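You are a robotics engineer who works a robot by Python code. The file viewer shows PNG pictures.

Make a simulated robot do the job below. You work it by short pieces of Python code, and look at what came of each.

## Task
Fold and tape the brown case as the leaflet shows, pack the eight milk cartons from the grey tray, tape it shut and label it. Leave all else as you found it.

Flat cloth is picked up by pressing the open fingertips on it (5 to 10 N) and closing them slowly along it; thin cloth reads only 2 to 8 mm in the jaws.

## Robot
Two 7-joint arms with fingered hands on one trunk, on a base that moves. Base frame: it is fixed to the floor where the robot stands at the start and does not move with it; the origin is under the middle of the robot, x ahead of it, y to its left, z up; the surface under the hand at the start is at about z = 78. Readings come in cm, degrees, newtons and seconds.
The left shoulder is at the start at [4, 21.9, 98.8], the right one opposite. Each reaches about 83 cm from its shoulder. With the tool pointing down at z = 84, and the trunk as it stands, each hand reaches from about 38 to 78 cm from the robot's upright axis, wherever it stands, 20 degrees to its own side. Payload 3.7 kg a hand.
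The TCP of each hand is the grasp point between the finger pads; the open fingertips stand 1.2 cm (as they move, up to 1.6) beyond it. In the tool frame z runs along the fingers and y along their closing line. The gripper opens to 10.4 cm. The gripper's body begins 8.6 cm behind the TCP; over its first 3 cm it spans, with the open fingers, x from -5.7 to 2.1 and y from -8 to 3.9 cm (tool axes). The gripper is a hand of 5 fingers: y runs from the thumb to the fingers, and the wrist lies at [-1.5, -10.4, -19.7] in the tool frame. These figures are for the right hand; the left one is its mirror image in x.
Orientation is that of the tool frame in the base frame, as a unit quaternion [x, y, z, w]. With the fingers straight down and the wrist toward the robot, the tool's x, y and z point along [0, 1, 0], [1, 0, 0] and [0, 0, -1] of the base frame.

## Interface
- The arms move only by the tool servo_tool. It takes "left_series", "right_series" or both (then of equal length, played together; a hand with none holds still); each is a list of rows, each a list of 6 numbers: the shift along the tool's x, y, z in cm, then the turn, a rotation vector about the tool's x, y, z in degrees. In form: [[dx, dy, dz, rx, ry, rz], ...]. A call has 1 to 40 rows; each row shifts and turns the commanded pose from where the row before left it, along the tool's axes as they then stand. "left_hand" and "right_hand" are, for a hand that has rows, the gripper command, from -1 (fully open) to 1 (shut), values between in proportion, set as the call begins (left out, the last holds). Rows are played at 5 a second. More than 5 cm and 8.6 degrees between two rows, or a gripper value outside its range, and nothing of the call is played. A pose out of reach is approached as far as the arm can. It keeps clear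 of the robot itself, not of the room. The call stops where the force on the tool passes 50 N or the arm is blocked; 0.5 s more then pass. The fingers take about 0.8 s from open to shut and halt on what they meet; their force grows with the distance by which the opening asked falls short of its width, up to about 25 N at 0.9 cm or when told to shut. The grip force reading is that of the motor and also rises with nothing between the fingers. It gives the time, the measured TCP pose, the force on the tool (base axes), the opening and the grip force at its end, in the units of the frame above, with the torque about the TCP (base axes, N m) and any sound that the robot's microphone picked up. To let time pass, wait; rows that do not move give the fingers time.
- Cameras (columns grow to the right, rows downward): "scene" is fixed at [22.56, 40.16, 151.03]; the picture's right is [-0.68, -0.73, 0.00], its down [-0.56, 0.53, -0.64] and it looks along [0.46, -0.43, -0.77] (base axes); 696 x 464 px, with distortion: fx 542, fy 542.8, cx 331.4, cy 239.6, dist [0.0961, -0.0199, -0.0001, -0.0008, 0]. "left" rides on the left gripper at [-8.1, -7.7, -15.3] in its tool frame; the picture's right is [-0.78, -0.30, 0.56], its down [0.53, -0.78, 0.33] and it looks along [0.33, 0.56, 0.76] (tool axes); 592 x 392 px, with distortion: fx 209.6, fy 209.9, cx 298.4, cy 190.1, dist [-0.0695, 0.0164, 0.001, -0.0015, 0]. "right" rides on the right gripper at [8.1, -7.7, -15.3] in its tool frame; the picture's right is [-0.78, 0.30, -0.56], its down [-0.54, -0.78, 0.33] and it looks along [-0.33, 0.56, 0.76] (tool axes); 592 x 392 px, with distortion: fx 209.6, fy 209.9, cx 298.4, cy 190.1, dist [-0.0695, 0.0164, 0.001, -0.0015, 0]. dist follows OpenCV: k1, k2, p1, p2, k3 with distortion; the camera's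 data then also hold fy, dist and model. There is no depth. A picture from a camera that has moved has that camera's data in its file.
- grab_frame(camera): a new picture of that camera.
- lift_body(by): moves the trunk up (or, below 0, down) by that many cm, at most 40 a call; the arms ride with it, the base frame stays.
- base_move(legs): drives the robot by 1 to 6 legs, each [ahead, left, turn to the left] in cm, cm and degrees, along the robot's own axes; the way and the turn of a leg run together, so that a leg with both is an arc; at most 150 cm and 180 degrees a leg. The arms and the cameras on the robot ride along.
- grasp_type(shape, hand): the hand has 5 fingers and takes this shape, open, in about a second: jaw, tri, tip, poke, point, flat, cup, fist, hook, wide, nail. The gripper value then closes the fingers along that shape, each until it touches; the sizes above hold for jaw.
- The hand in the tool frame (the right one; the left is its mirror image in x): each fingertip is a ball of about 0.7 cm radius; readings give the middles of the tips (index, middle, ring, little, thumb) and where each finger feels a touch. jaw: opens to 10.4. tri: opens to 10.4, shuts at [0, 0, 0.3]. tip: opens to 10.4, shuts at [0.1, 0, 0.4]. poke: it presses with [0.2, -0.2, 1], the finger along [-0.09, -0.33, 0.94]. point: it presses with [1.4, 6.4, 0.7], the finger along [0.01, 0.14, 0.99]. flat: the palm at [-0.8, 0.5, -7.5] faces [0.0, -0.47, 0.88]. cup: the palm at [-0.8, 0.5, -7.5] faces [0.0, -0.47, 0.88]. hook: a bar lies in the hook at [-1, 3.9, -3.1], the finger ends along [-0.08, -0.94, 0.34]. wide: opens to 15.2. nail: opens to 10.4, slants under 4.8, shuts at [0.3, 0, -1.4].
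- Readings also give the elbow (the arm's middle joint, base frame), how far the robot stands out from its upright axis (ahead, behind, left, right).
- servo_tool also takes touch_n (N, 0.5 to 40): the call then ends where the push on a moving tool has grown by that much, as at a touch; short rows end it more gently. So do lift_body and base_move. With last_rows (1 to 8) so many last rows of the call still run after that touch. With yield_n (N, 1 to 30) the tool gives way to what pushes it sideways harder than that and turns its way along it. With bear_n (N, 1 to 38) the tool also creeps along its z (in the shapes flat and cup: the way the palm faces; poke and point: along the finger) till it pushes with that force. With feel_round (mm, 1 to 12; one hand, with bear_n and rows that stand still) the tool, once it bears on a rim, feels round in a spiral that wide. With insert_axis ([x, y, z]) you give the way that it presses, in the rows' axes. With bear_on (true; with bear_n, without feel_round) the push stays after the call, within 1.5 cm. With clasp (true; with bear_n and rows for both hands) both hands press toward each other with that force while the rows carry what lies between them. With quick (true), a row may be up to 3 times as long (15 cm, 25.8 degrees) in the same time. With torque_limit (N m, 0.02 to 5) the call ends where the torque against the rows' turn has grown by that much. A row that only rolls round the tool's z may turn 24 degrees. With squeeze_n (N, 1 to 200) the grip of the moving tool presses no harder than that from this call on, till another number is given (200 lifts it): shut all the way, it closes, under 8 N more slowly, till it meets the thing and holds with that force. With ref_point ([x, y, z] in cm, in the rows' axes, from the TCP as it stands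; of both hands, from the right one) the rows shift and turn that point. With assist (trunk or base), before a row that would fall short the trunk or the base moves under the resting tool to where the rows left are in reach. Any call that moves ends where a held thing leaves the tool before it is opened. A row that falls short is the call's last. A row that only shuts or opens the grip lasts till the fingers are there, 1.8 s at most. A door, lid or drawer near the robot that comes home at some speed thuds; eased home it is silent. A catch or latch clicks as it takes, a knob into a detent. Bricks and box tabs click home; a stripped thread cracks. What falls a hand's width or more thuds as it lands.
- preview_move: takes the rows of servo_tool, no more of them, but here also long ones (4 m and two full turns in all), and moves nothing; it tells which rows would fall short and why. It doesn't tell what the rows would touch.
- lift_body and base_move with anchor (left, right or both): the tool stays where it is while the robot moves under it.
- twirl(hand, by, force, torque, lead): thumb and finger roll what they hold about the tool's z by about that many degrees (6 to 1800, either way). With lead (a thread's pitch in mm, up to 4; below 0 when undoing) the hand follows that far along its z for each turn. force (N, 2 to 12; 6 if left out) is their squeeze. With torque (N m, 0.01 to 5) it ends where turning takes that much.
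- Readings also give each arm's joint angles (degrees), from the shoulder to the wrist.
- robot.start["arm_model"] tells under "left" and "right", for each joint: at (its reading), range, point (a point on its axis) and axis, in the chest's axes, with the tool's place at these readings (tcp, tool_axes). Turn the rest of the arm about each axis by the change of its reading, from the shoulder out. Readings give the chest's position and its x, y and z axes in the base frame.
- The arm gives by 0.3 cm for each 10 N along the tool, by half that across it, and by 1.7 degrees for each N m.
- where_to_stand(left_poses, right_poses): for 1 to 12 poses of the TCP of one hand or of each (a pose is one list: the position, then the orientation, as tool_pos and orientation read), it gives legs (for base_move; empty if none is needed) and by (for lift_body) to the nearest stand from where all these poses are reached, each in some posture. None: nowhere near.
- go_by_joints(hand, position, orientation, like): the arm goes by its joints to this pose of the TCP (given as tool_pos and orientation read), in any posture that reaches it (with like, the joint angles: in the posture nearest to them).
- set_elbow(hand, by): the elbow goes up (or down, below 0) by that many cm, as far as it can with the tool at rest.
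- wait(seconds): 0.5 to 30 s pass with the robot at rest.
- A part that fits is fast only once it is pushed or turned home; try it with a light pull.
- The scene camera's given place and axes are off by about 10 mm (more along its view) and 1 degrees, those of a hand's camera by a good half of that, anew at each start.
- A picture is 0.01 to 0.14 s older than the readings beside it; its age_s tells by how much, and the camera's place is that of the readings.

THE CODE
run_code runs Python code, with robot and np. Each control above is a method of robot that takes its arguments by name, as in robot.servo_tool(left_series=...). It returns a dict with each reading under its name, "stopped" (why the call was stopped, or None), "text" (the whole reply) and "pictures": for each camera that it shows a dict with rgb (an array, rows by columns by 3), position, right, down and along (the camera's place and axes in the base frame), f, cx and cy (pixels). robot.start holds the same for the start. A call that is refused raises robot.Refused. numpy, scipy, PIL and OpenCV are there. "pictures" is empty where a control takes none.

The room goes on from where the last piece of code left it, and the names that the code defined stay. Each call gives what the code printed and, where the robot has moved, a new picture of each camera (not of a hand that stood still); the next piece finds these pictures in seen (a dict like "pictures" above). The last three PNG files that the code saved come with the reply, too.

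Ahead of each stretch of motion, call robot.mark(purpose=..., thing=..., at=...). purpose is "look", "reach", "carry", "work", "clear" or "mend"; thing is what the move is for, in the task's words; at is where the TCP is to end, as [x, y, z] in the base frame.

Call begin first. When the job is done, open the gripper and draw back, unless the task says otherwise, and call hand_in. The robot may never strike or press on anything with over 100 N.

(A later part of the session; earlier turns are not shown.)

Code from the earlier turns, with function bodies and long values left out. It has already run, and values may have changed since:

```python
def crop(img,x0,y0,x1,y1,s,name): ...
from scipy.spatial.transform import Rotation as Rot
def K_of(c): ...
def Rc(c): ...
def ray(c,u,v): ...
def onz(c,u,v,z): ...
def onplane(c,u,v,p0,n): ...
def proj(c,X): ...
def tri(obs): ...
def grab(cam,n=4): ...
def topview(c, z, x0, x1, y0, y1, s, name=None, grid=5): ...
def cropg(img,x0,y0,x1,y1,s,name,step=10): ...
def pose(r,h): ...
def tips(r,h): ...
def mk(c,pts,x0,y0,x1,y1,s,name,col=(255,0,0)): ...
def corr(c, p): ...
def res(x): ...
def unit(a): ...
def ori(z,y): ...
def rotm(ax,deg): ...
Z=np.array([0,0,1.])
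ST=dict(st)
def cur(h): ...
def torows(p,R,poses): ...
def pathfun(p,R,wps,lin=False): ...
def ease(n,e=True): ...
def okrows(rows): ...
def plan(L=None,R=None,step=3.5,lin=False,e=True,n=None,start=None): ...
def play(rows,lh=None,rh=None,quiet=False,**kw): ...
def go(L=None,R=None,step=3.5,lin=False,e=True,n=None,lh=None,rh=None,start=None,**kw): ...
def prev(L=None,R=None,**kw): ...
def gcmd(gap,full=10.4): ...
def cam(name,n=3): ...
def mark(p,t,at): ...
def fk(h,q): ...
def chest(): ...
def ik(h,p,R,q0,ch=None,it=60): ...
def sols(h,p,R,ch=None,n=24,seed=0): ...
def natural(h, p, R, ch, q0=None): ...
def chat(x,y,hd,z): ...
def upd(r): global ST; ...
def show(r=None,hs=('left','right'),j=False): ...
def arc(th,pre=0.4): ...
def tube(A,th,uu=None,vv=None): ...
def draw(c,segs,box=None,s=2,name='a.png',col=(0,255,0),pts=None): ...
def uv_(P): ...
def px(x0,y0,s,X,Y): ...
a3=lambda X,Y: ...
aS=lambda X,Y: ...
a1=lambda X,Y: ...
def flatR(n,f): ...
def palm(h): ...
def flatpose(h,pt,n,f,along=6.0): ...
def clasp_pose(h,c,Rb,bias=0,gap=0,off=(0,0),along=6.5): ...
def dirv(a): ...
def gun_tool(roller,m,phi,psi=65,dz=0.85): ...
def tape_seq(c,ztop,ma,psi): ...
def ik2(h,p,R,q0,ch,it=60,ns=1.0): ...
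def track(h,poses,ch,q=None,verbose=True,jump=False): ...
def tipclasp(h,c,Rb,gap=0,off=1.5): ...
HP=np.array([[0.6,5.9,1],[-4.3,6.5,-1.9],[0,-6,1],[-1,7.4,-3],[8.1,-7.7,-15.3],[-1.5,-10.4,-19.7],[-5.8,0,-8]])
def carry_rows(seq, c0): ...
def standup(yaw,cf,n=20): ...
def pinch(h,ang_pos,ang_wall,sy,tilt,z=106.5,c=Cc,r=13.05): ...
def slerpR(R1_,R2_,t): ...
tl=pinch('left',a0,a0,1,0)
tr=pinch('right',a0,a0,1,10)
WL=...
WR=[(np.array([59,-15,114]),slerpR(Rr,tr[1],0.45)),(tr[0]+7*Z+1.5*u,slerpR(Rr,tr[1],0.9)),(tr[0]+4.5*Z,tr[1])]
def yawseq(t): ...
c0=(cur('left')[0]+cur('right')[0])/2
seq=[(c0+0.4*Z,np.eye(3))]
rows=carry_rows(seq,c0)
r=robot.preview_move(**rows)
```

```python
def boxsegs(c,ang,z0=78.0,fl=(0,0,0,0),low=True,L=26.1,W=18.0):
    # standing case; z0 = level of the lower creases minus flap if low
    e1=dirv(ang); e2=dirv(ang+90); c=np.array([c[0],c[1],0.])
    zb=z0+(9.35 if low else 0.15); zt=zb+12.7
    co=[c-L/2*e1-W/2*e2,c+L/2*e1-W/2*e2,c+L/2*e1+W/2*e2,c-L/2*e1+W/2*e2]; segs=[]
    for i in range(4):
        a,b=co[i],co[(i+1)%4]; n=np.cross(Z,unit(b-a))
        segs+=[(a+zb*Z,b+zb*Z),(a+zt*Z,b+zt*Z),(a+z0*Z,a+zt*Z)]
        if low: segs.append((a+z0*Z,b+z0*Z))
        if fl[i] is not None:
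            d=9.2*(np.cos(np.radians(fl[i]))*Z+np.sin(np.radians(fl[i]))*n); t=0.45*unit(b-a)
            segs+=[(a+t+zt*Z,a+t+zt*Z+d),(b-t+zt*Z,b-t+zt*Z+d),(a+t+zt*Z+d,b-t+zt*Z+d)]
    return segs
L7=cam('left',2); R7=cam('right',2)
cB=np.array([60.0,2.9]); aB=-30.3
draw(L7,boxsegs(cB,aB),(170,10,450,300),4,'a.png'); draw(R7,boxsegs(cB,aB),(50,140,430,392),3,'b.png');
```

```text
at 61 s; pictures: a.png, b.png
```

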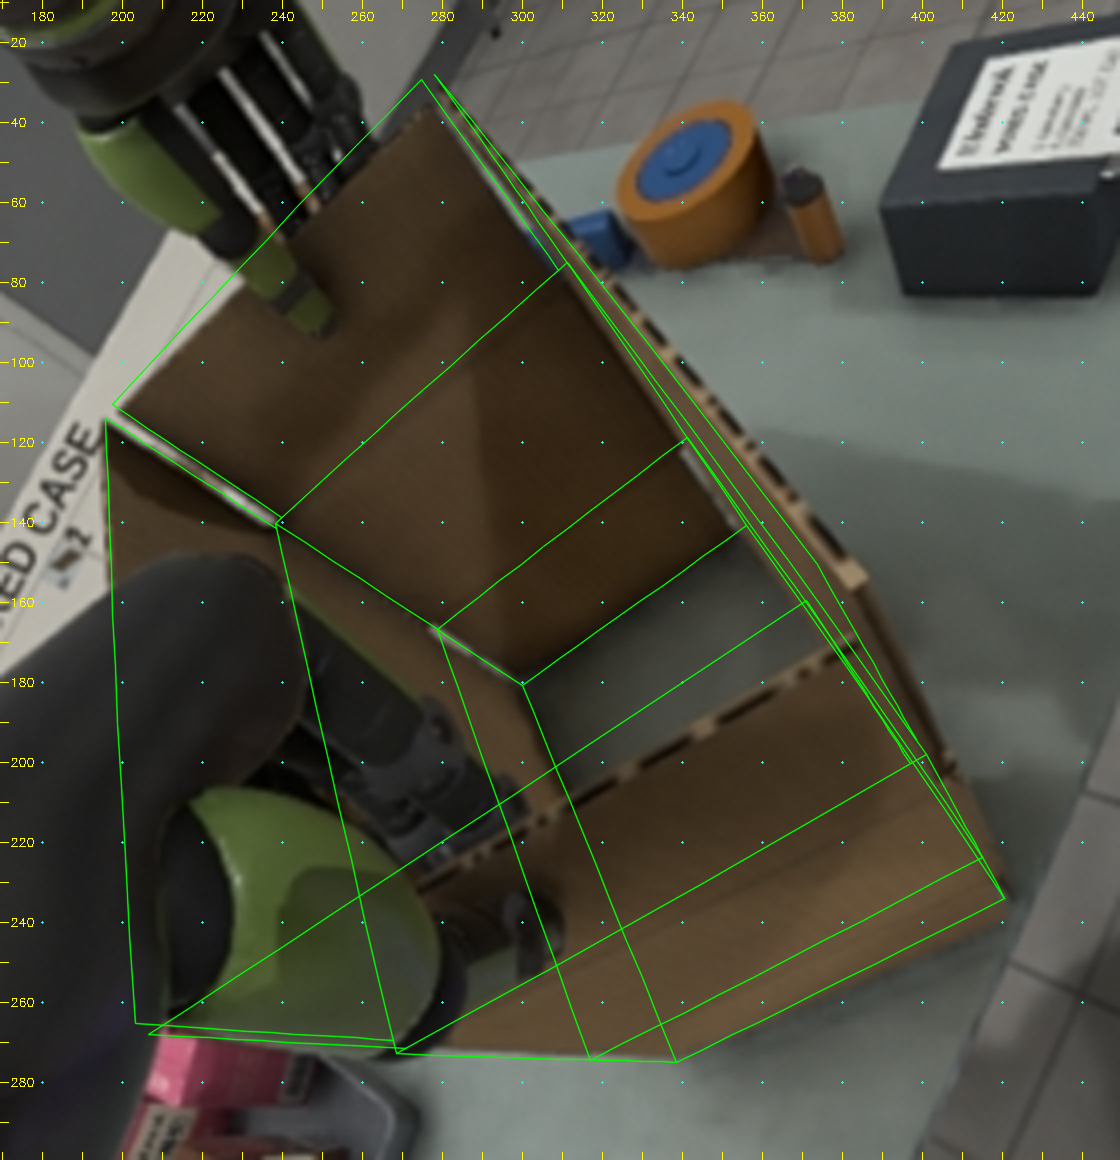

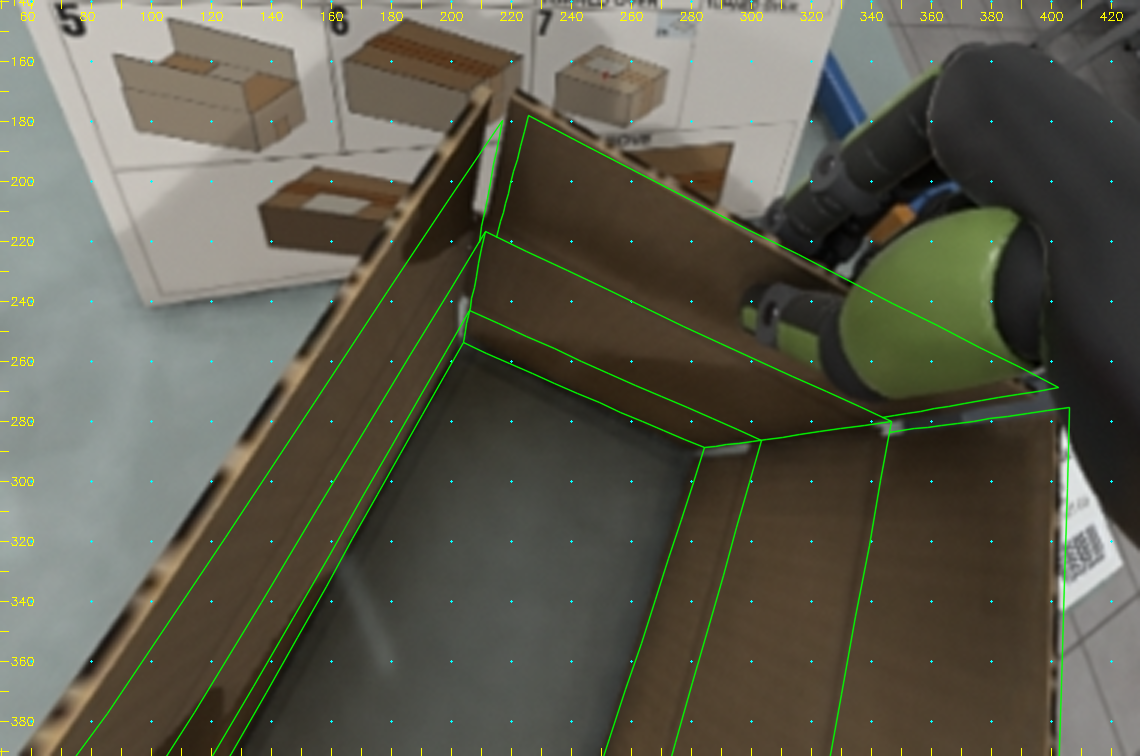

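```python
e1=dirv(aB); e2=dirv(aB+90)
def B(r,s,z,c=None): c=cB if c is None else c; return np.array([c[0],c[1],0])+r*e1+s*e2+z*Z
ZH=99.7
def sf(h,beta,rho=6.8,s=1.5,extra=0):
    sg=1 if h=='right' else -1; b=np.radians(beta)
    r=13.05-rho*np.sin(b)+(0.85+extra)*np.cos(b); z=ZH+rho*np.cos(b)+(0.85+extra)*np.sin(b)
    R=rotm(e1,15 if h=='right' else -4)@ori(-Z,e1); tip=np.array([0,-5.9,0.2]) if h=='right' else np.array([0,-3.55,0.3])
    return B(sg*r,s,z)-R@tip,R
pl,Rl=cur('left'); pr,Rr=cur('right')
sR=sf('right',0,extra=0.9); sL=sf('left',0,extra=0.6)
WR=[(pr+0.3*Z,Rr),(pr+5*Z+0.5*e1,Rr),(sR[0]+4.7*Z-1.0*e1,sR[1]),sR]
WL=[(pl+0.3*Z,Rl),sL]
bs=(10,25,45,65,85,100)
print(robot.preview_move(**plan(WL+[sf('left',b) for b in bs+(135,)],WR+[sf('right',b) for b in bs+(135,)],step=3))['text'])
mark('reach','short bottom flaps',sR[0])
upd(robot.servo_tool(left_series=[[0]*6]*2,right_series=[[0]*6]*2,left_hand=gcmd(6),right_hand=-1,squeeze_n=200))
go(L=WL,R=WR,step=3.5,quiet=True); show()
```

```text
left hand would fall short: row 9, 10 (row 9: joint 1, 2 at its end (1 is at the shoulder); short by 2.0 cm and 0.0 degrees; another posture of the arm reaches the last pose; with assist the robot looks for a place from which the rows are in reach)
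left fingertips at the last pose, as now bent (base frame): [[57.1, 5.8, 95.4], [58.1, 7.2, 95.3], [59.0, 8.6, 95.6], [59.8, 9.9, 96.6], [56.2, 7.0, 95.5]]
right fingertips at the last pose, as now bent (base frame): [[73.0, -2.3, 95.3], [72.2, -3.7, 95.0], [71.1, -5.1, 94.7], [70.2, -6.6, 95.6], [71.4, -2.1, 95.3]]
t=68.3 stop=
 l p=[51.34, 9.79, 106.76] F=[0.4, 0.2, 0.1] T=[-0.02, 0.0, 0.01] gap=5.91 g=0.0
 r p=[78.57, -6.4, 106.55] F=[-0.3, -0.1, -0.1] T=[-0.03, 0.03, 0.0] gap=9.83 g=0.1
at 68 s; pictures: scene, right, left
```

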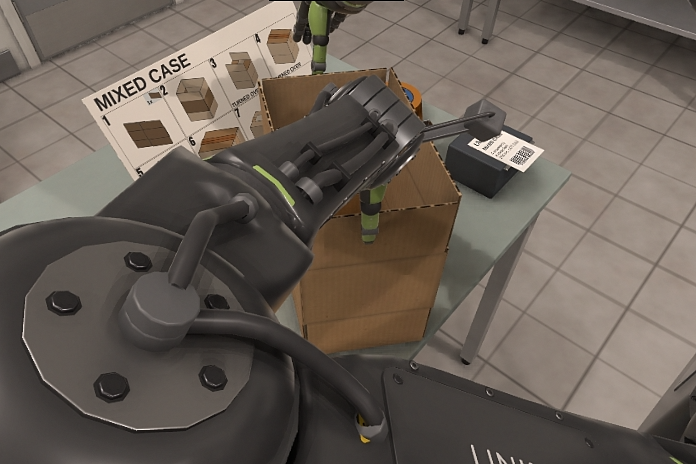

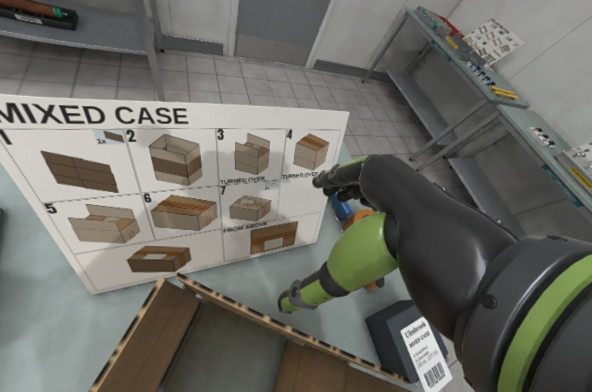

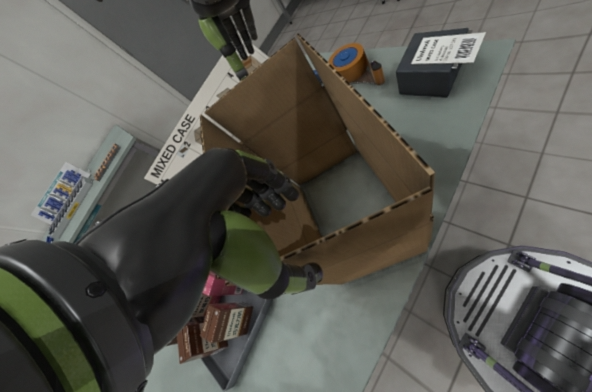

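```python
show(j=True)
for zc in(116,112):
    print(zc)
    track('left',[cur('left')]+[sf('left',b) for b in(45,90,135)],chat(8,0,0,zc))
    track('right',[cur('right')]+[sf('right',b) for b in(45,90,135)],chat(8,0,0,zc))
```

```text
t=68.3 stop=
 l p=[51.34, 9.79, 106.76] F=[0.4, 0.2, 0.1] T=[-0.02, 0.0, 0.01] gap=5.91 g=0.0 q=[-45.8, 138.9, 49.2, 124.1, 83.2, -37.7, 56.5] el=[31.05, 41.56, 137.22]
 r p=[78.57, -6.4, 106.55] F=[-0.3, -0.1, -0.1] T=[-0.03, 0.03, 0.0] gap=9.83 g=0.1 q=[104.1, 8.6, -110.9, 53.8, 77.6, -61.9, 87.0] el=[42.88, -25.03, 128.05]
116
l [ 51.  10. 107.] [-43. 137.  55. 120.  96. -43.  46.] 0.0 el [ 29.  42. 133.] wr [ 44.  18. 126.]
l [ 56.   7. 105.] [-52. 145.  59. 109.  94. -43.  45.] 0.0 el [ 34.  39. 132.] wr [ 49.  15. 125.]
l [ 58.   6. 101.] [-64. 145.  65. 105.  84. -44.  48.] 0.7 el [ 36.  39. 127.] wr [ 51.  14. 121.]
l [57.  6. 96.] [-64. 145.  56. 109.  74. -37.  58.] 1.4 el [ 37.  39. 127.] wr [ 50.  15. 116.]
r [ 79.  -6. 107.] [102.   8. -96.  48.  70. -71.  79.] 0.0 el [ 43. -24. 122.] wr [ 66.  -7. 125.]
r [ 73.  -3. 105.] [100.  12. -91.  67.  62. -79.  93.] 0.0 el [ 43. -26. 121.] wr [ 61.  -4. 124.]
r [ 71.  -2. 101.] [ 94.  13. -90.  74.  56. -81.  99.] 0.0 el [ 43. -27. 118.] wr [ 59.  -2. 119.]
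r [72. -3. 96.] [ 87.  13. -88.  72.  49. -78.  98.] 0.0 el [ 43. -27. 114.] wr [ 60.  -3. 114.]
112
l [ 51.  10. 107.] [-40. 137.  58. 117. 103. -48.  41.] 0.0 el [ 28.  42. 130.] wr [ 44.  18. 126.]
l [ 56.   7. 105.] [-49. 144.  62. 107. 101. -47.  40.] 0.0 el [ 33.  39. 129.] wr [ 49.  15. 125.]
l [ 58.   6. 101.] [-63. 145.  70. 104.  89. -50.  44.] 0.0 el [ 36.  38. 124.] wr [ 51.  13. 120.]
l [57.  6. 96.] [-62. 145.  60. 109.  82. -41.  51.] 0.0 el [ 36.  39. 124.] wr [ 50.  14. 115.]
r [ 79.  -6. 107.] [105.   6. -95.  44.  73. -73.  75.] 0.0 el [ 43. -23. 120.] wr [ 66.  -7. 125.]
r [ 73.  -3. 105.] [104.  11. -91.  64.  66. -81.  90.] 0.0 el [ 42. -26. 120.] wr [ 61.  -4. 124.]
r [ 71.  -2. 101.] [ 99.  12. -90.  73.  60. -82.  97.] 0.0 el [ 43. -27. 117.] wr [ 59.  -2. 119.]
r [72. -3. 96.] [ 92.  13. -89.  71.  54. -79.  97.] 0.0 el [ 43. -27. 113.] wr [ 60.  -3. 114.]
at 68 s; pictures: none, as the robot has not moved
```

```python
mark('work','short bottom flaps',sf('right',90)[0])
upd(robot.lift_body(by=-11,anchor='both')); show(j=True)
r=robot.preview_move(**plan([sf('left',b) for b in bs+(135,)],[sf('right',b) for b in bs+(135,)],step=1.5)); print(r['text'][:400])
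if 'fall short' not in r['text']:
    b1=(3,15,30,45,60,75,90)
    go(L=[sf('left',b) for b in b1],R=[sf('right',b) for b in b1],step=1.3,quiet=True); show()
```

```text
t=70.8 stop=
 l p=[51.32, 9.79, 106.79] F=[0.2, 0.2, -0.3] T=[0.01, 0.0, -0.01] gap=5.91 g=0.0 q=[-36.8, 137.8, 58.3, 116.0, 107.5, -49.6, 39.3] el=[27.62, 41.98, 129.19]
 r p=[78.59, -6.32, 106.54] F=[0.1, -0.3, 0.4] T=[-0.02, -0.01, 0.04] gap=9.83 g=0.1 q=[112.0, 4.9, -106.7, 43.3, 85.6, -70.0, 75.2] el=[41.81, -23.02, 121.41]
every row is in reach
left fingertips at the last pose, as now bent (base frame): [[60.1, 3.9, 95.4], [60.9, 5.4, 95.3], [61.8, 6.8, 95.6], [62.7, 8.1, 96.7], [53.9, 8.2, 95.4]]
right fingertips at the last pose, as now bent (base frame): [[77.8, -5.1, 95.6], [76.9, -6.5, 95.1], [76.2, -7.9, 95.0], [75.0, -9.6, 96.4], [67.3, 0.4, 95.6]]
t=73.4 stop=
 l p=[58.44, 5.56, 101.01] F=[0.6, 0.5, 2.5] T=[0.05, 0.07, -0.01] gap=5.54 g=0.1 touch=[None, None, None, None, [0.34, -3.38, 1.12]]
 r p=[71.05, -1.93, 100.77] F=[-0.8, -0.7, 2.8] T=[0.11, 0.19, 0.01] gap=10.36 g=0.1 touch=[None, None, None, None, [-0.32, -6.42, 0.59]]
at 73 s; pictures: scene, right, left
```

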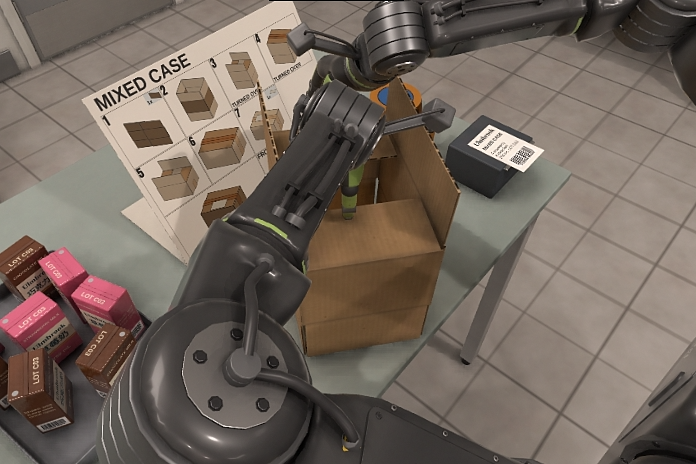

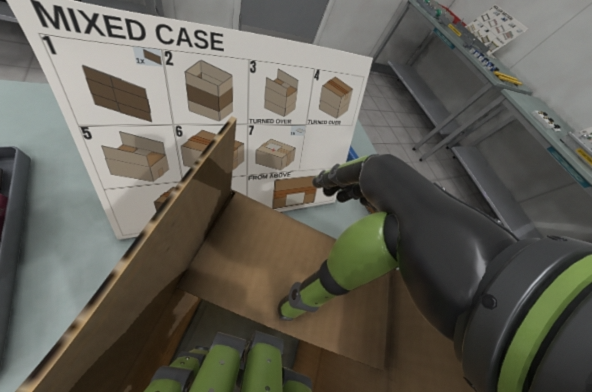

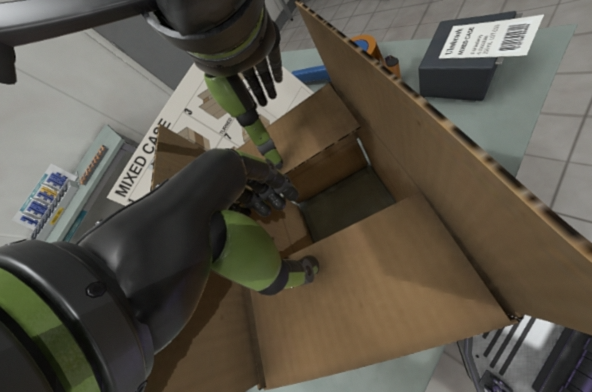

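```python
b2=(105,120,135)
mark('work','short bottom flaps',sf('right',135)[0])
go(L=[sf('left',b) for b in b2],R=[sf('right',b) for b in b2],step=1.2,quiet=True); show()
```

```text
t=75.1 stop=
 l p=[57.09, 6.29, 96.09] F=[2.4, -0.5, 5.3] T=[0.08, 0.21, 0.02] gap=5.97 g=0.1 touch=[None, None, None, None, [-0.54, -4.09, 1.13]]
 r p=[72.3, -2.67, 95.95] F=[-4.4, 2.8, 0.7] T=[0.05, 0.11, 0.02] gap=10.36 g=0.0 touch=[None, None, None, None, [-0.04, -5.46, 0.65]]
at 75 s; pictures: scene, right, left
```

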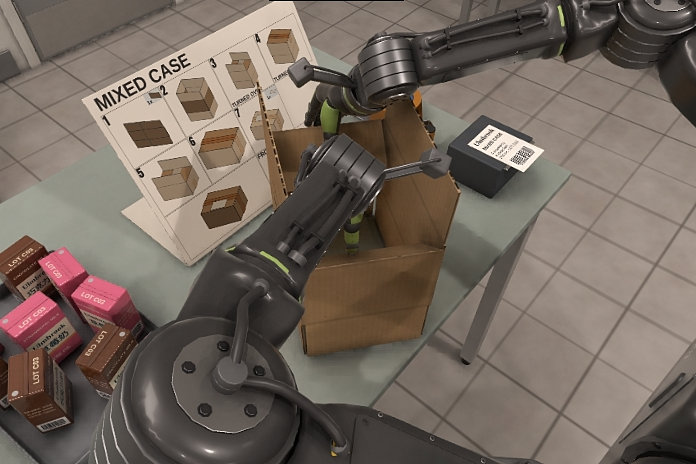

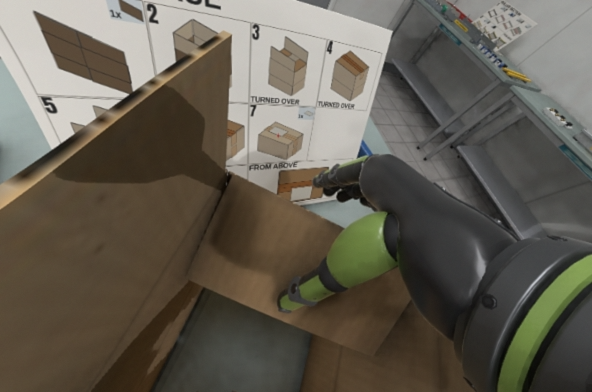

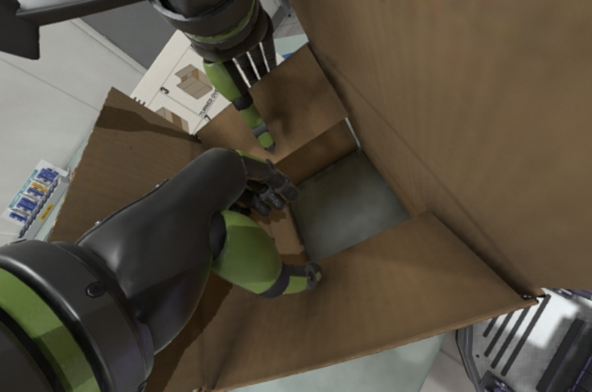

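```python
b3=(120,100,85)
eL=sf('left',85); eR=sf('right',85)
mark('clear','short bottom flaps',eR[0]+11*Z)
go(L=[sf('left',b) for b in b3]+[(eL[0]+5*Z,eL[1]),(eL[0]+13*Z-2*e1+2*e2,eL[1])],R=[sf('right',b) for b in b3]+[(eR[0]+5*Z,eR[1]),(eR[0]+12*Z-3*e2,eR[1])],step=2.5,quiet=True); show(j=True)
```

```text
t=77.4 stop=
 l p=[57.69, 8.34, 113.91] F=[0.2, 1.0, -0.1] T=[0.0, 0.01, -0.01] gap=6.01 g=0.1 q=[-46.5, 144.8, 73.8, 92.7, 111.9, -63.7, 27.9] el=[31.86, 38.61, 128.01]
 r p=[70.01, -4.64, 113.09] F=[-0.3, 0.8, 0.2] T=[-0.01, 0.0, -0.02] gap=10.35 g=0.1 q=[123.5, 12.1, -103.8, 66.2, 86.5, -80.6, 88.4] el=[38.34, -26.56, 126.89]
at 77 s; pictures: scene, right, left
```

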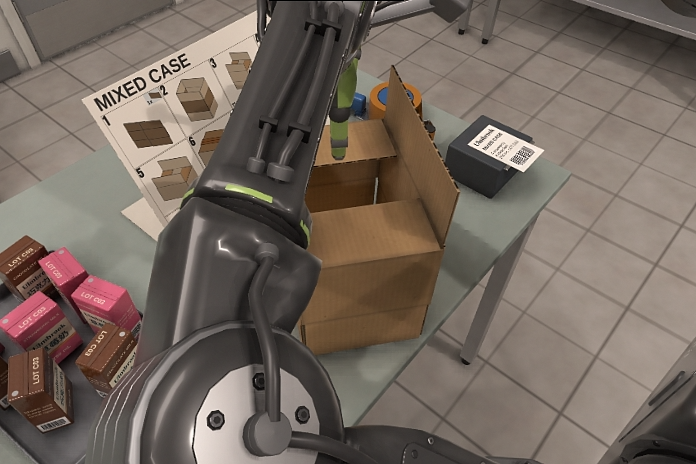

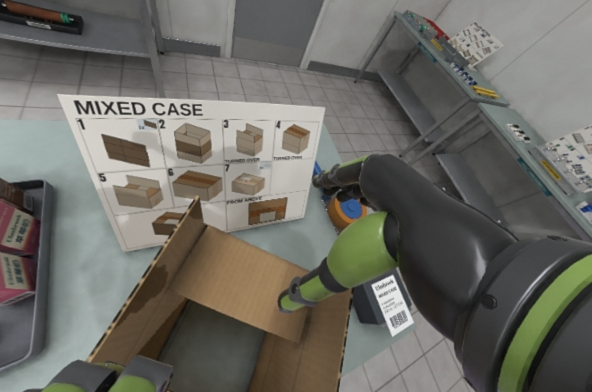

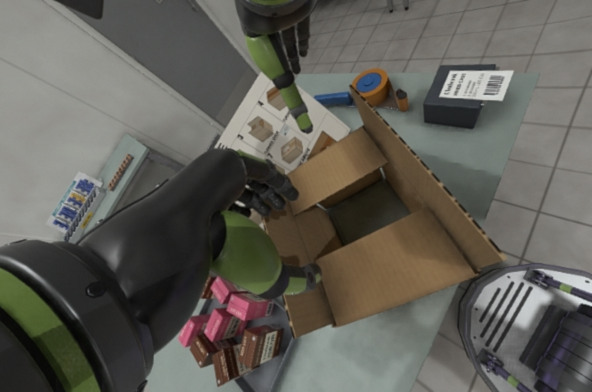

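```python
S8=cam('scene',3); L8=cam('left',2); R8=cam('right',2)
draw(S8,boxsegs(cB,aB,fl=(0,90,0,90)),(280,50,480,370),3.5,'a.png'); draw(L8,boxsegs(cB,aB,fl=(0,90,0,90)),(250,70,520,350),4,'b.png');draw(R8,boxsegs(cB,aB,fl=(0,90,0,90)),(80,180,380,392),4,'c.png');
```

```text
at 77 s; pictures: a.png, b.png, c.png
```

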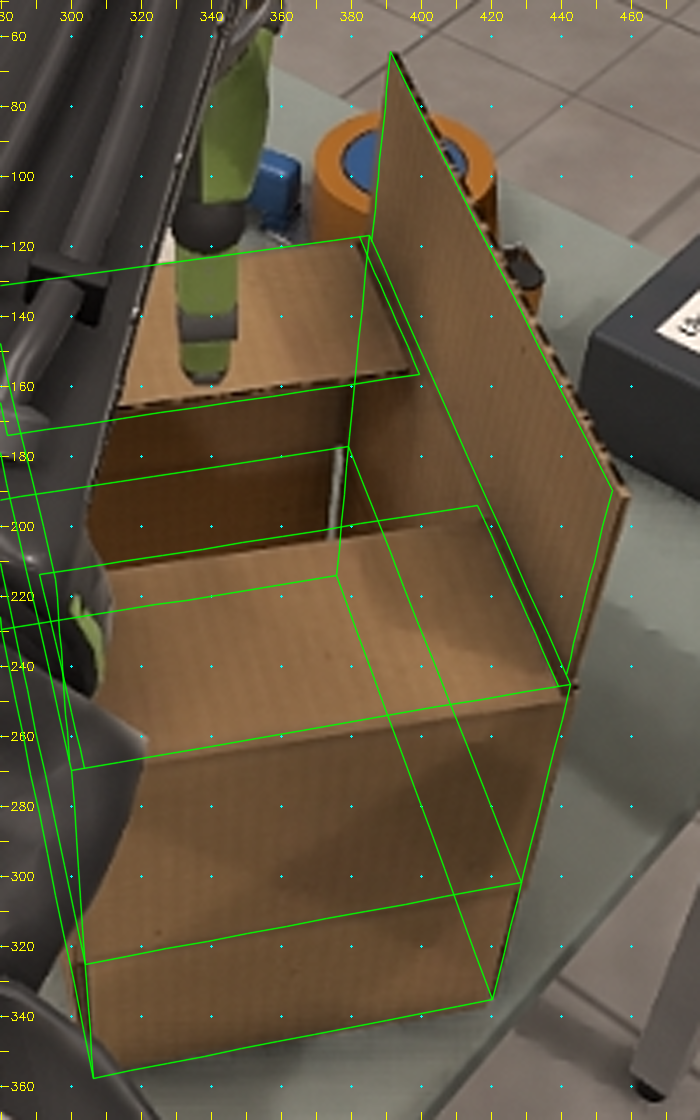

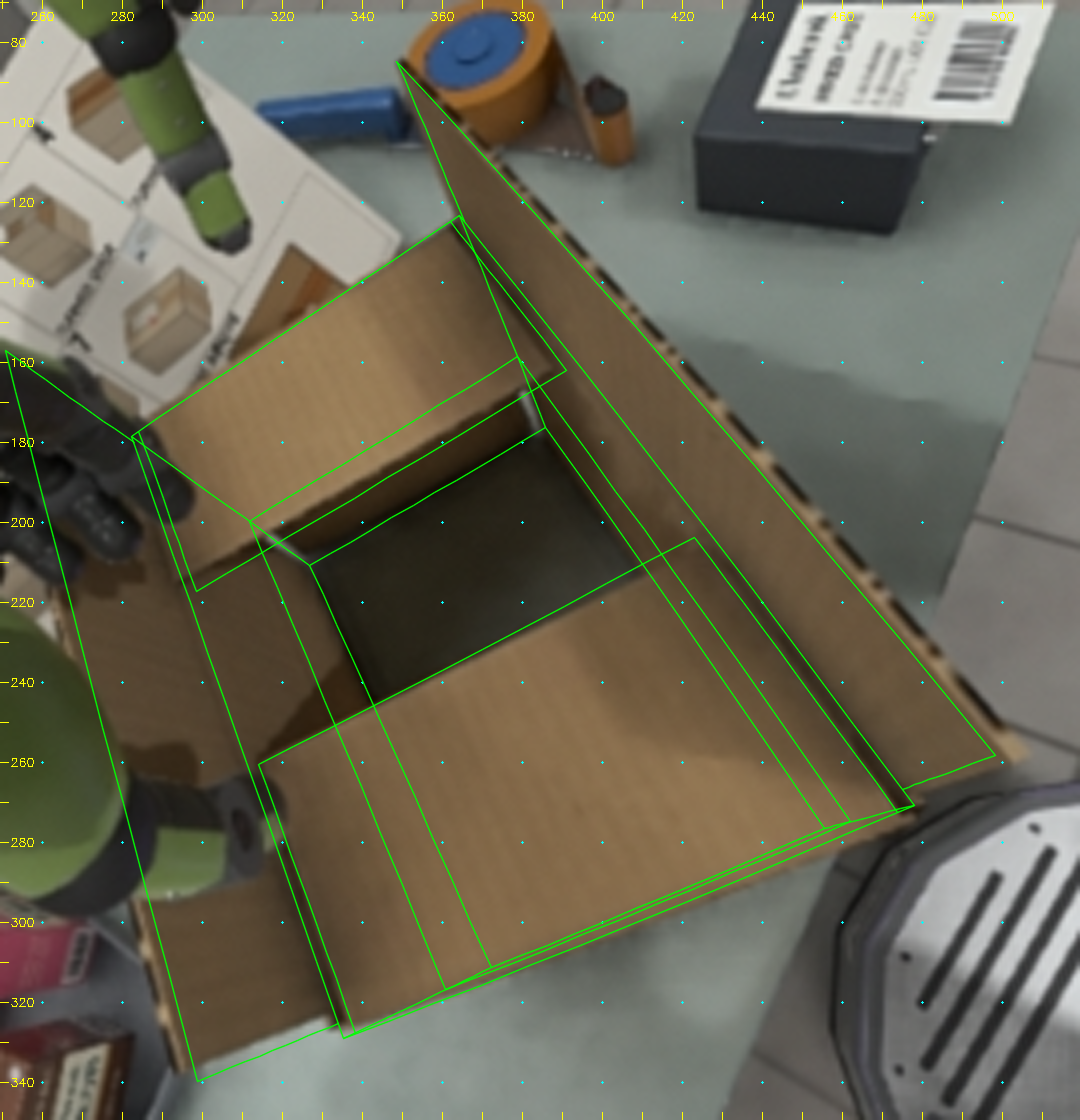

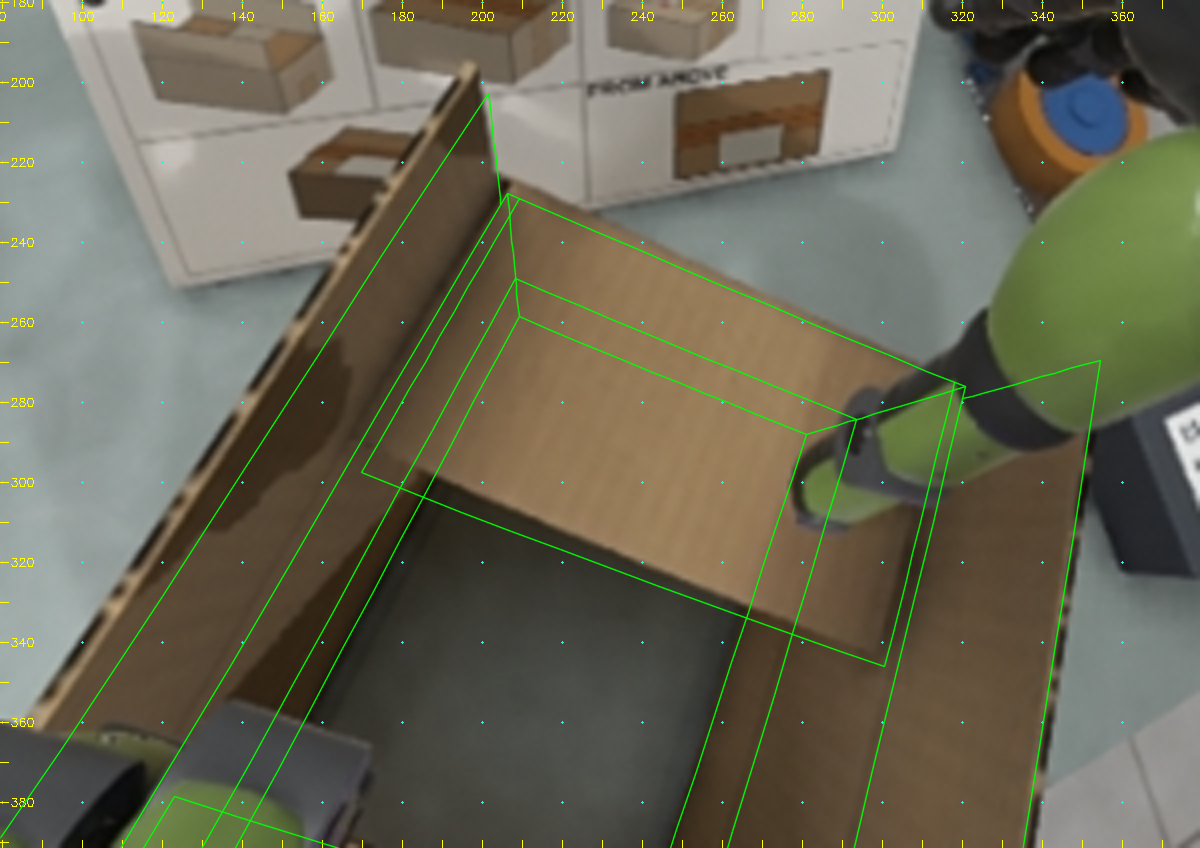

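```python
ZL=100.05
def lf(h,beta,rho=6.2,r=0,extra=0,lean=28):
    sg=1 if h=='left' else -1; b=np.radians(beta)
    s=9.0-rho*np.sin(b)+(0.95+extra)*np.cos(b); z=ZL+rho*np.cos(b)+(0.95+extra)*np.sin(b)
    R=rotm(e1,-sg*lean)@ori(-Z,dirv(aB-50) if h=='left' else e2); tip=np.array([0,0.5,0.35])
    return B(r,sg*s,z)-R@tip,R
print(lf('left',0)[1][:,2],lf('right',0)[1][:,2],e2)
ch=chest()
sL=lf('left',0,extra=2.2); sR=lf('right',0,extra=2.2)
hiL=(sL[0]+11*Z+3*e2,sL[1])
qL=track('left',[hiL,sL,lf('left',45),lf('left',90)],ch,q=[60,45,-40,90,100,-70,-30],jump=True)[0]
track('right',[(sR[0]+9*Z,sR[1]),sR,lf('right',45),lf('right',90)],ch)
q0=np.array(ST['left_joint angles'])
for t in np.linspace(0,1,11):
    p,R,pts,_=fk('left',q0+(qL-q0)*t); c=ch[0]; H_=p+c+(HP*[-1,1,1])@R.T
    print(round(t,1),(p+c).round(),H_[:,2].min().round(1),'wr',(pts[5]+c).round(),'el',(pts[3]+c).round())
```

```text
[-0.23686137 -0.40533966 -0.88294759] [ 0.23686137  0.40533966 -0.88294759] [0.50452762 0.86339555 0.        ]
l [ 68.  17. 117.] [ 109.   13.  -66.    4.  128. -109.  -58.] 2.4 el [ 41.  31. 119.] wr [ 68.  34. 130.]
l [ 66.  14. 106.] [ 90.  23. -53.  34. 120. -98. -52.] 0.3 el [ 42.  33. 111.] wr [ 70.  32. 120.]
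l [ 63.   8. 105.] [ 81.  26. -49.  58. 117. -88. -39.] 0.0 el [ 41.  34. 107.] wr [ 67.  26. 118.]
l [ 61.   6. 101.] [ 74.  26. -48.  66. 114. -83. -37.] 0.0 el [ 40.  35. 103.] wr [ 65.  24. 114.]
r [ 54.  -8. 115.] [ 96.  53. -62. 110. 104. -54.   3.] 0.0 el [ 32. -46. 113.] wr [ 46. -25. 128.]
r [ 54.  -8. 106.] [ 82.  58. -62. 118.  95. -46.   2.] 0.0 el [ 31. -48. 108.] wr [ 46. -25. 119.]
r [ 57.  -2. 105.] [ 81.  44. -64. 111.  84. -46.   7.] 0.0 el [ 36. -43. 107.] wr [ 49. -19. 118.]
r [ 58.  -0. 101.] [ 76.  40. -64. 109.  77. -44.   7.] 0.0 el [ 37. -41. 104.] wr [ 50. -17. 114.]
0.0 [ 57.   8. 114.] 113.2 wr [ 50.  16. 134.] el [ 32.  39. 128.]
0.1 [ 60.  26. 122.] 120.2 wr [ 48.  32. 140.] el [ 24.  44. 129.]
0.2 [ 56.  43. 125.] 122.7 wr [ 42.  48. 142.] el [ 18.  49. 125.]
0.3 [ 51.  56. 121.] 119.0 wr [ 36.  62. 136.] el [ 14.  52. 119.]
0.4 [ 48.  61. 113.] 111.0 wr [ 33.  71. 126.] el [ 13.  54. 112.]
0.5 [ 50.  60. 104.] 102.5 wr [ 36.  74. 114.] el [ 17.  53. 106.]
0.6 [56. 54. 99.] 96.9 wr [ 44.  71. 106.] el [ 23.  51. 102.]
0.7 [61. 44. 98.] 95.9 wr [ 54.  64. 104.] el [ 30.  47. 102.]
0.8 [ 65.  33. 102.] 99.1 wr [ 63.  55. 108.] el [ 37.  41. 106.]
0.9 [ 67.  24. 109.] 105.5 wr [ 68.  44. 118.] el [ 41.  35. 113.]
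1.0 [ 66.  16. 117.] 114.1 wr [ 68.  34. 130.] el [ 41.  27. 121.]
at 77 s; pictures: none, as the robot has not moved
```

```python
def lf(h,beta,rho=6.2,r=0,extra=0,lean=28):
    sg=1 if h=='left' else -1; b=np.radians(beta)
    s=9.0-rho*np.sin(b)+(0.95+extra)*np.cos(b); z=ZL+rho*np.cos(b)+(0.95+extra)*np.sin(b)
    R=rotm(e1,-sg*lean)@ori(-Z,dirv(aB-50) if h=='left' else dirv(aB+105)); tip=np.array([0,0.5,0.35])
    return B(r,sg*s,z)-R@tip,R
sR=lf('right',0,extra=2.2); hiR=(sR[0]+8*Z-2*e2-[10,0,0],sR[1])
pl,Rl=cur('left'); hl=(np.array([55,22,117.]),Rl)
r=prev(L=[hl],R=[hiR])
mark('reach','long bottom flaps',sR[0])
if 'fall short' not in r['text']:
    go(L=[hl],R=[hiR],step=4.5,lh=0.93,rh=0.93,quiet=True)
    upd(robot.base_move(legs=[[10,0,0]])); show(j=True); print(ST['robot x, y, heading'],ST['chest position'])
    hiL=(sL[0]+10*Z+3*e2,sL[1])
    qL=track('left',[hiL],chest(),q=[60,45,-40,90,100,-70,-30],jump=True)[0]
    try:
        upd(robot.go_by_joints(hand='left',position=hiL[0].tolist(),orientation=Rot.from_matrix(hiL[1]).as_quat().tolist(),like=qL.tolist())); show(j=True)
    except robot.Refused as e: print('refused',e)
```

```text
every row is in reach
left fingertips at the last pose, as now bent (base frame): [[57.8, 19.6, 116.7], [58.7, 21.1, 116.6], [59.5, 22.5, 116.9], [60.5, 23.8, 118.0], [51.7, 24.0, 116.7]]
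right fingertips at the last pose, as now bent (base frame): [[43.4, -4.5, 116.5], [45.0, -4.9, 116.6], [46.5, -5.5, 117.2], [47.5, -6.9, 119.0], [41.5, -14.8, 111.4]]
t=83.4 stop=
 l p=[64.81, 21.8, 117.07] F=[0.7, -1.0, -0.4] T=[-0.02, -0.02, -0.02] gap=0.39 g=0.0 q=[-41.7, 126.7, 74.3, 93.2, 116.2, -74.7, 12.2] el=[35.95, 46.14, 125.02]
 r p=[52.53, -10.0, 114.04] F=[-0.3, -0.3, 1.2] T=[-0.02, 0.02, 0.01] gap=0.45 g=0.0 q=[117.3, 69.3, -81.9, 127.0, 126.6, -46.0, -15.7] el=[33.29, -50.78, 116.14]
[17.81, 0.16, -0.1] [18.0, -0.05, 109.98]
l [ 68.  17. 116.] [ 91.  36. -46.  60. 125. -99. -31.] 0.0 el [ 48.  39. 112.] wr [ 71.  34. 130.]
refused it found no way there; nothing moved
at 83 s; pictures: scene, right, left
```

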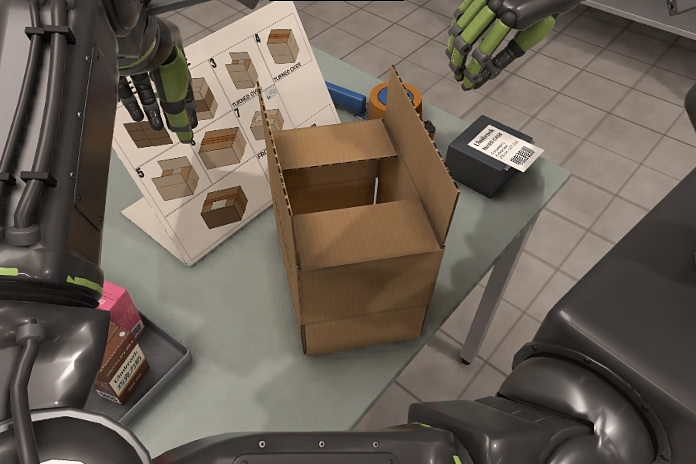

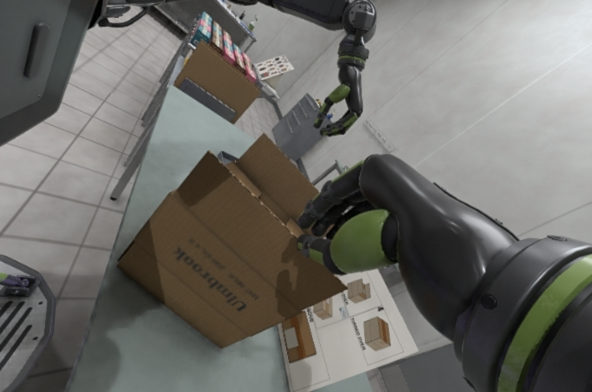

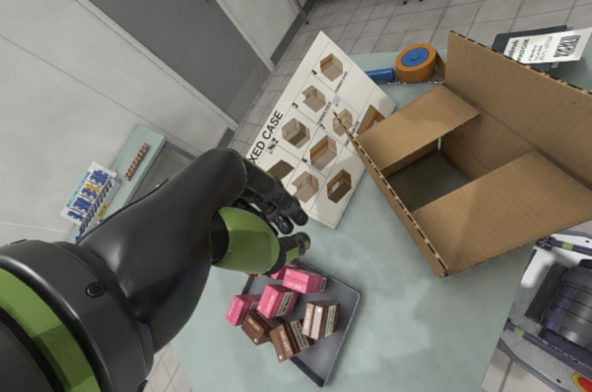

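```python
ch=chest(); q0=np.array(ST['left_joint angles']); pl,Rl=cur('left'); best=[]
for P_ in([52,36,110],[54,40,110],[50,34,112],[56,32,110],[58,28,112]):
  for Rm in(slerpR(Rl,hiL[1],0.4),):
    for qs in([10,65,10,115,100,-80,0],[30,60,-5,115,100,-80,0]):
        q,e_,pts=ik('left',P_,Rm,qs,ch,100)
        tr_=np.array([fk('left',q0+(q-q0)*t)[0]+ch[0] for t in np.linspace(0,1,21)])
        d=unit(np.array(P_)-pl); dev=np.linalg.norm(np.cross(tr_-pl,d),axis=1).max()
        print(P_,q.round(),round(e_,2),'dev',dev.round(1),'minz',tr_[:,2].min().round(1),'maxx',tr_[:,0].max().round(),'miny',tr_[:,1].min().round())
```

```text
[52, 36, 110] [ 26.  95.   4. 102. 134. -85. -25.] 0.01 dev 5.2 minz 110.0 maxx 65.0 miny 22.0
[52, 36, 110] [  42.   78.    3.  102.  121. -100.  -14.] 0.01 dev 7.9 minz 110.0 maxx 65.0 miny 22.0
[54, 40, 110] [  51.   76.   -6.   91.  118. -105.  -22.] 0.0 dev 8.2 minz 110.0 maxx 65.0 miny 22.0
[54, 40, 110] [  51.   76.   -6.   91.  118. -105.  -22.] 0.0 dev 8.2 minz 110.0 maxx 65.0 miny 22.0
[50, 34, 112] [ 25.  92.  13. 106. 133. -89. -17.] 0.0 dev 5.2 minz 112.0 maxx 65.0 miny 22.0
[50, 34, 112] [ 46.  80.   2. 106. 124. -99.  -9.] 0.01 dev 7.6 minz 112.0 maxx 65.0 miny 22.0
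[56, 32, 110] [  59.   68.  -13.  101.  113. -100.   -8.] 0.0 dev 10.7 minz 109.9 maxx 65.0 miny 22.0
[56, 32, 110] [  58.   66.  -10.  101.  112. -102.   -8.] 0.0 dev 10.8 minz 109.8 maxx 65.0 miny 22.0
[58, 28, 112] [  69.   59.  -18.  100.  108. -103.   -1.] 0.01 dev 12.9 minz 110.5 maxx 65.0 miny 22.0
[58, 28, 112] [  68.   58.  -16.  100.  107. -104.   -1.] 0.0 dev 12.9 minz 110.5 maxx 65.0 miny 22.0
at 83 s; pictures: none, as the robot has not moved
```

```python
Rm=slerpR(Rl,hiL[1],0.4)
mark('reach','long bottom flaps',sL[0])
try:
    upd(robot.go_by_joints(hand='left',position=[58,28,112],orientation=Rot.from_matrix(Rm).as_quat().tolist(),like=[69,59,-18,100,108,-103,-1])); show(j=True,hs=['left'])
    b1=(3,15,30,45,60,75,88)
    sL=lf('left',0,extra=2.2)
    WL=[(sL[0]+3*e2+2*Z,sL[1]),sL]; WR=[sR]
    print(robot.preview_move(**plan(WL+[lf('left',b) for b in b1],WR+[lf('right',b) for b in b1],step=2))['text'])
except robot.Refused as e: print('refused',e)
```

```text
t=88.5 stop=
 l p=[57.96, 27.99, 112.21] F=[0.2, 0.0, 0.8] T=[0.0, -0.01, 0.01] gap=0.39 g=0.0 q=[84.6, 70.8, -44.6, 101.1, 118.1, -88.7, -6.4] el=[33.73, 51.3, 111.19]
every row is in reach
left fingertips at the last pose, as now bent (base frame): [[60.9, 4.9, 101.3], [62.6, 5.1, 100.7], [64.2, 5.3, 100.6], [65.9, 5.8, 101.3], [61.1, 6.8, 100.5]]
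right fingertips at the last pose, as now bent (base frame): [[58.1, 1.0, 101.1], [59.7, 0.5, 101.3], [61.1, -0.1, 101.8], [62.4, -0.9, 103.2], [58.2, -0.9, 100.4]]
at 88 s; pictures: scene, left
```

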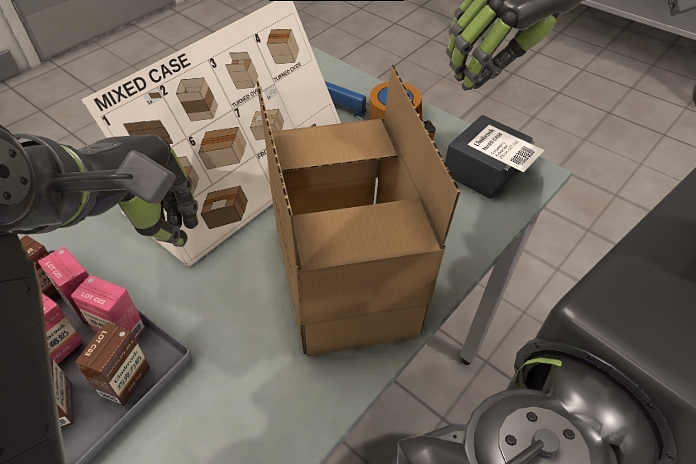

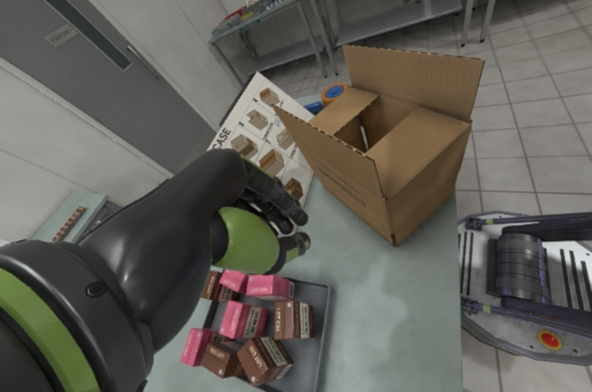

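```python
b1=(3,15,30,45,60,70,78)
go(L=WL,R=WR,step=4,quiet=True); show()
mark('work','long bottom flaps',lf('right',85)[0])
go(L=[lf('left',b) for b in b1],R=[lf('right',b) for b in b1],step=1.3,quiet=True); show()
```

```text
t=90.9 stop=
 l p=[66.26, 14.03, 106.1] F=[0.2, -0.1, 0.0] T=[-0.03, -0.02, -0.03] gap=0.39 g=0.0
 r p=[53.68, -8.19, 106.15] F=[-0.7, 0.0, -0.4] T=[-0.03, 0.02, 0.01] gap=0.45 g=0.0
t=93.4 stop=
 l p=[61.36, 6.34, 102.93] F=[1.9, 5.1, 6.8] T=[0.13, 0.03, -0.02] gap=0.31 g=0.1 touch=[None, None, None, None, [0.01, -1.22, 1.17]]
 r p=[58.11, -0.31, 102.52] F=[-0.9, -1.8, 5.0] T=[-0.07, 0.01, 0.04] gap=0.43 g=0.0 touch=[None, None, None, None, [0.32, -1.08, 1.14]]
at 93 s; pictures: scene, right, left
```

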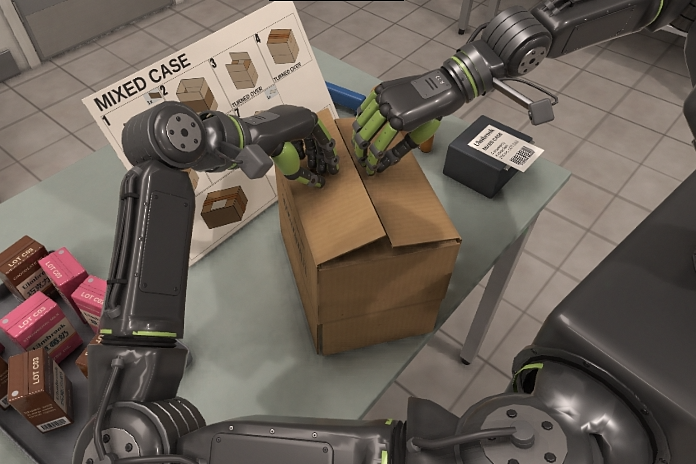

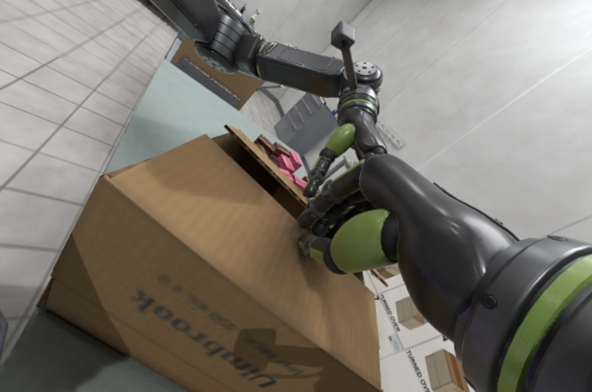

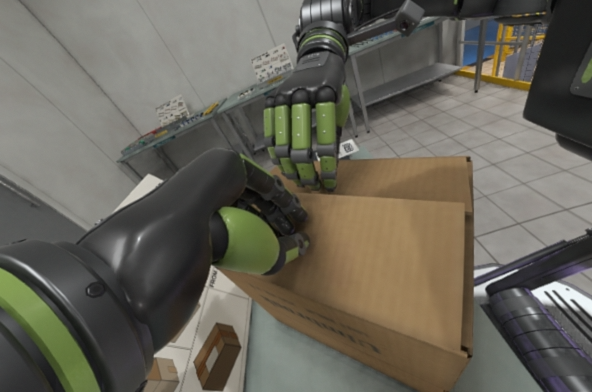

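```python
S9=cam('scene',3); L9=cam('left',2); R9=cam('right',2)
c2=cB-1.8*e2[:2]
draw(S9,boxsegs(c2,aB,fl=(80,None,70,None)),(260,90,480,370),4,'a.png'); draw(L9,boxsegs(c2,aB,fl=(80,None,70,None)),(200,130,500,392),4,'b.png');draw(R9,boxsegs(c2,aB,fl=(80,None,70,None)),(20,100,400,392),3,'c.png');
```

```text
at 93 s; pictures: a.png, b.png, c.png
```

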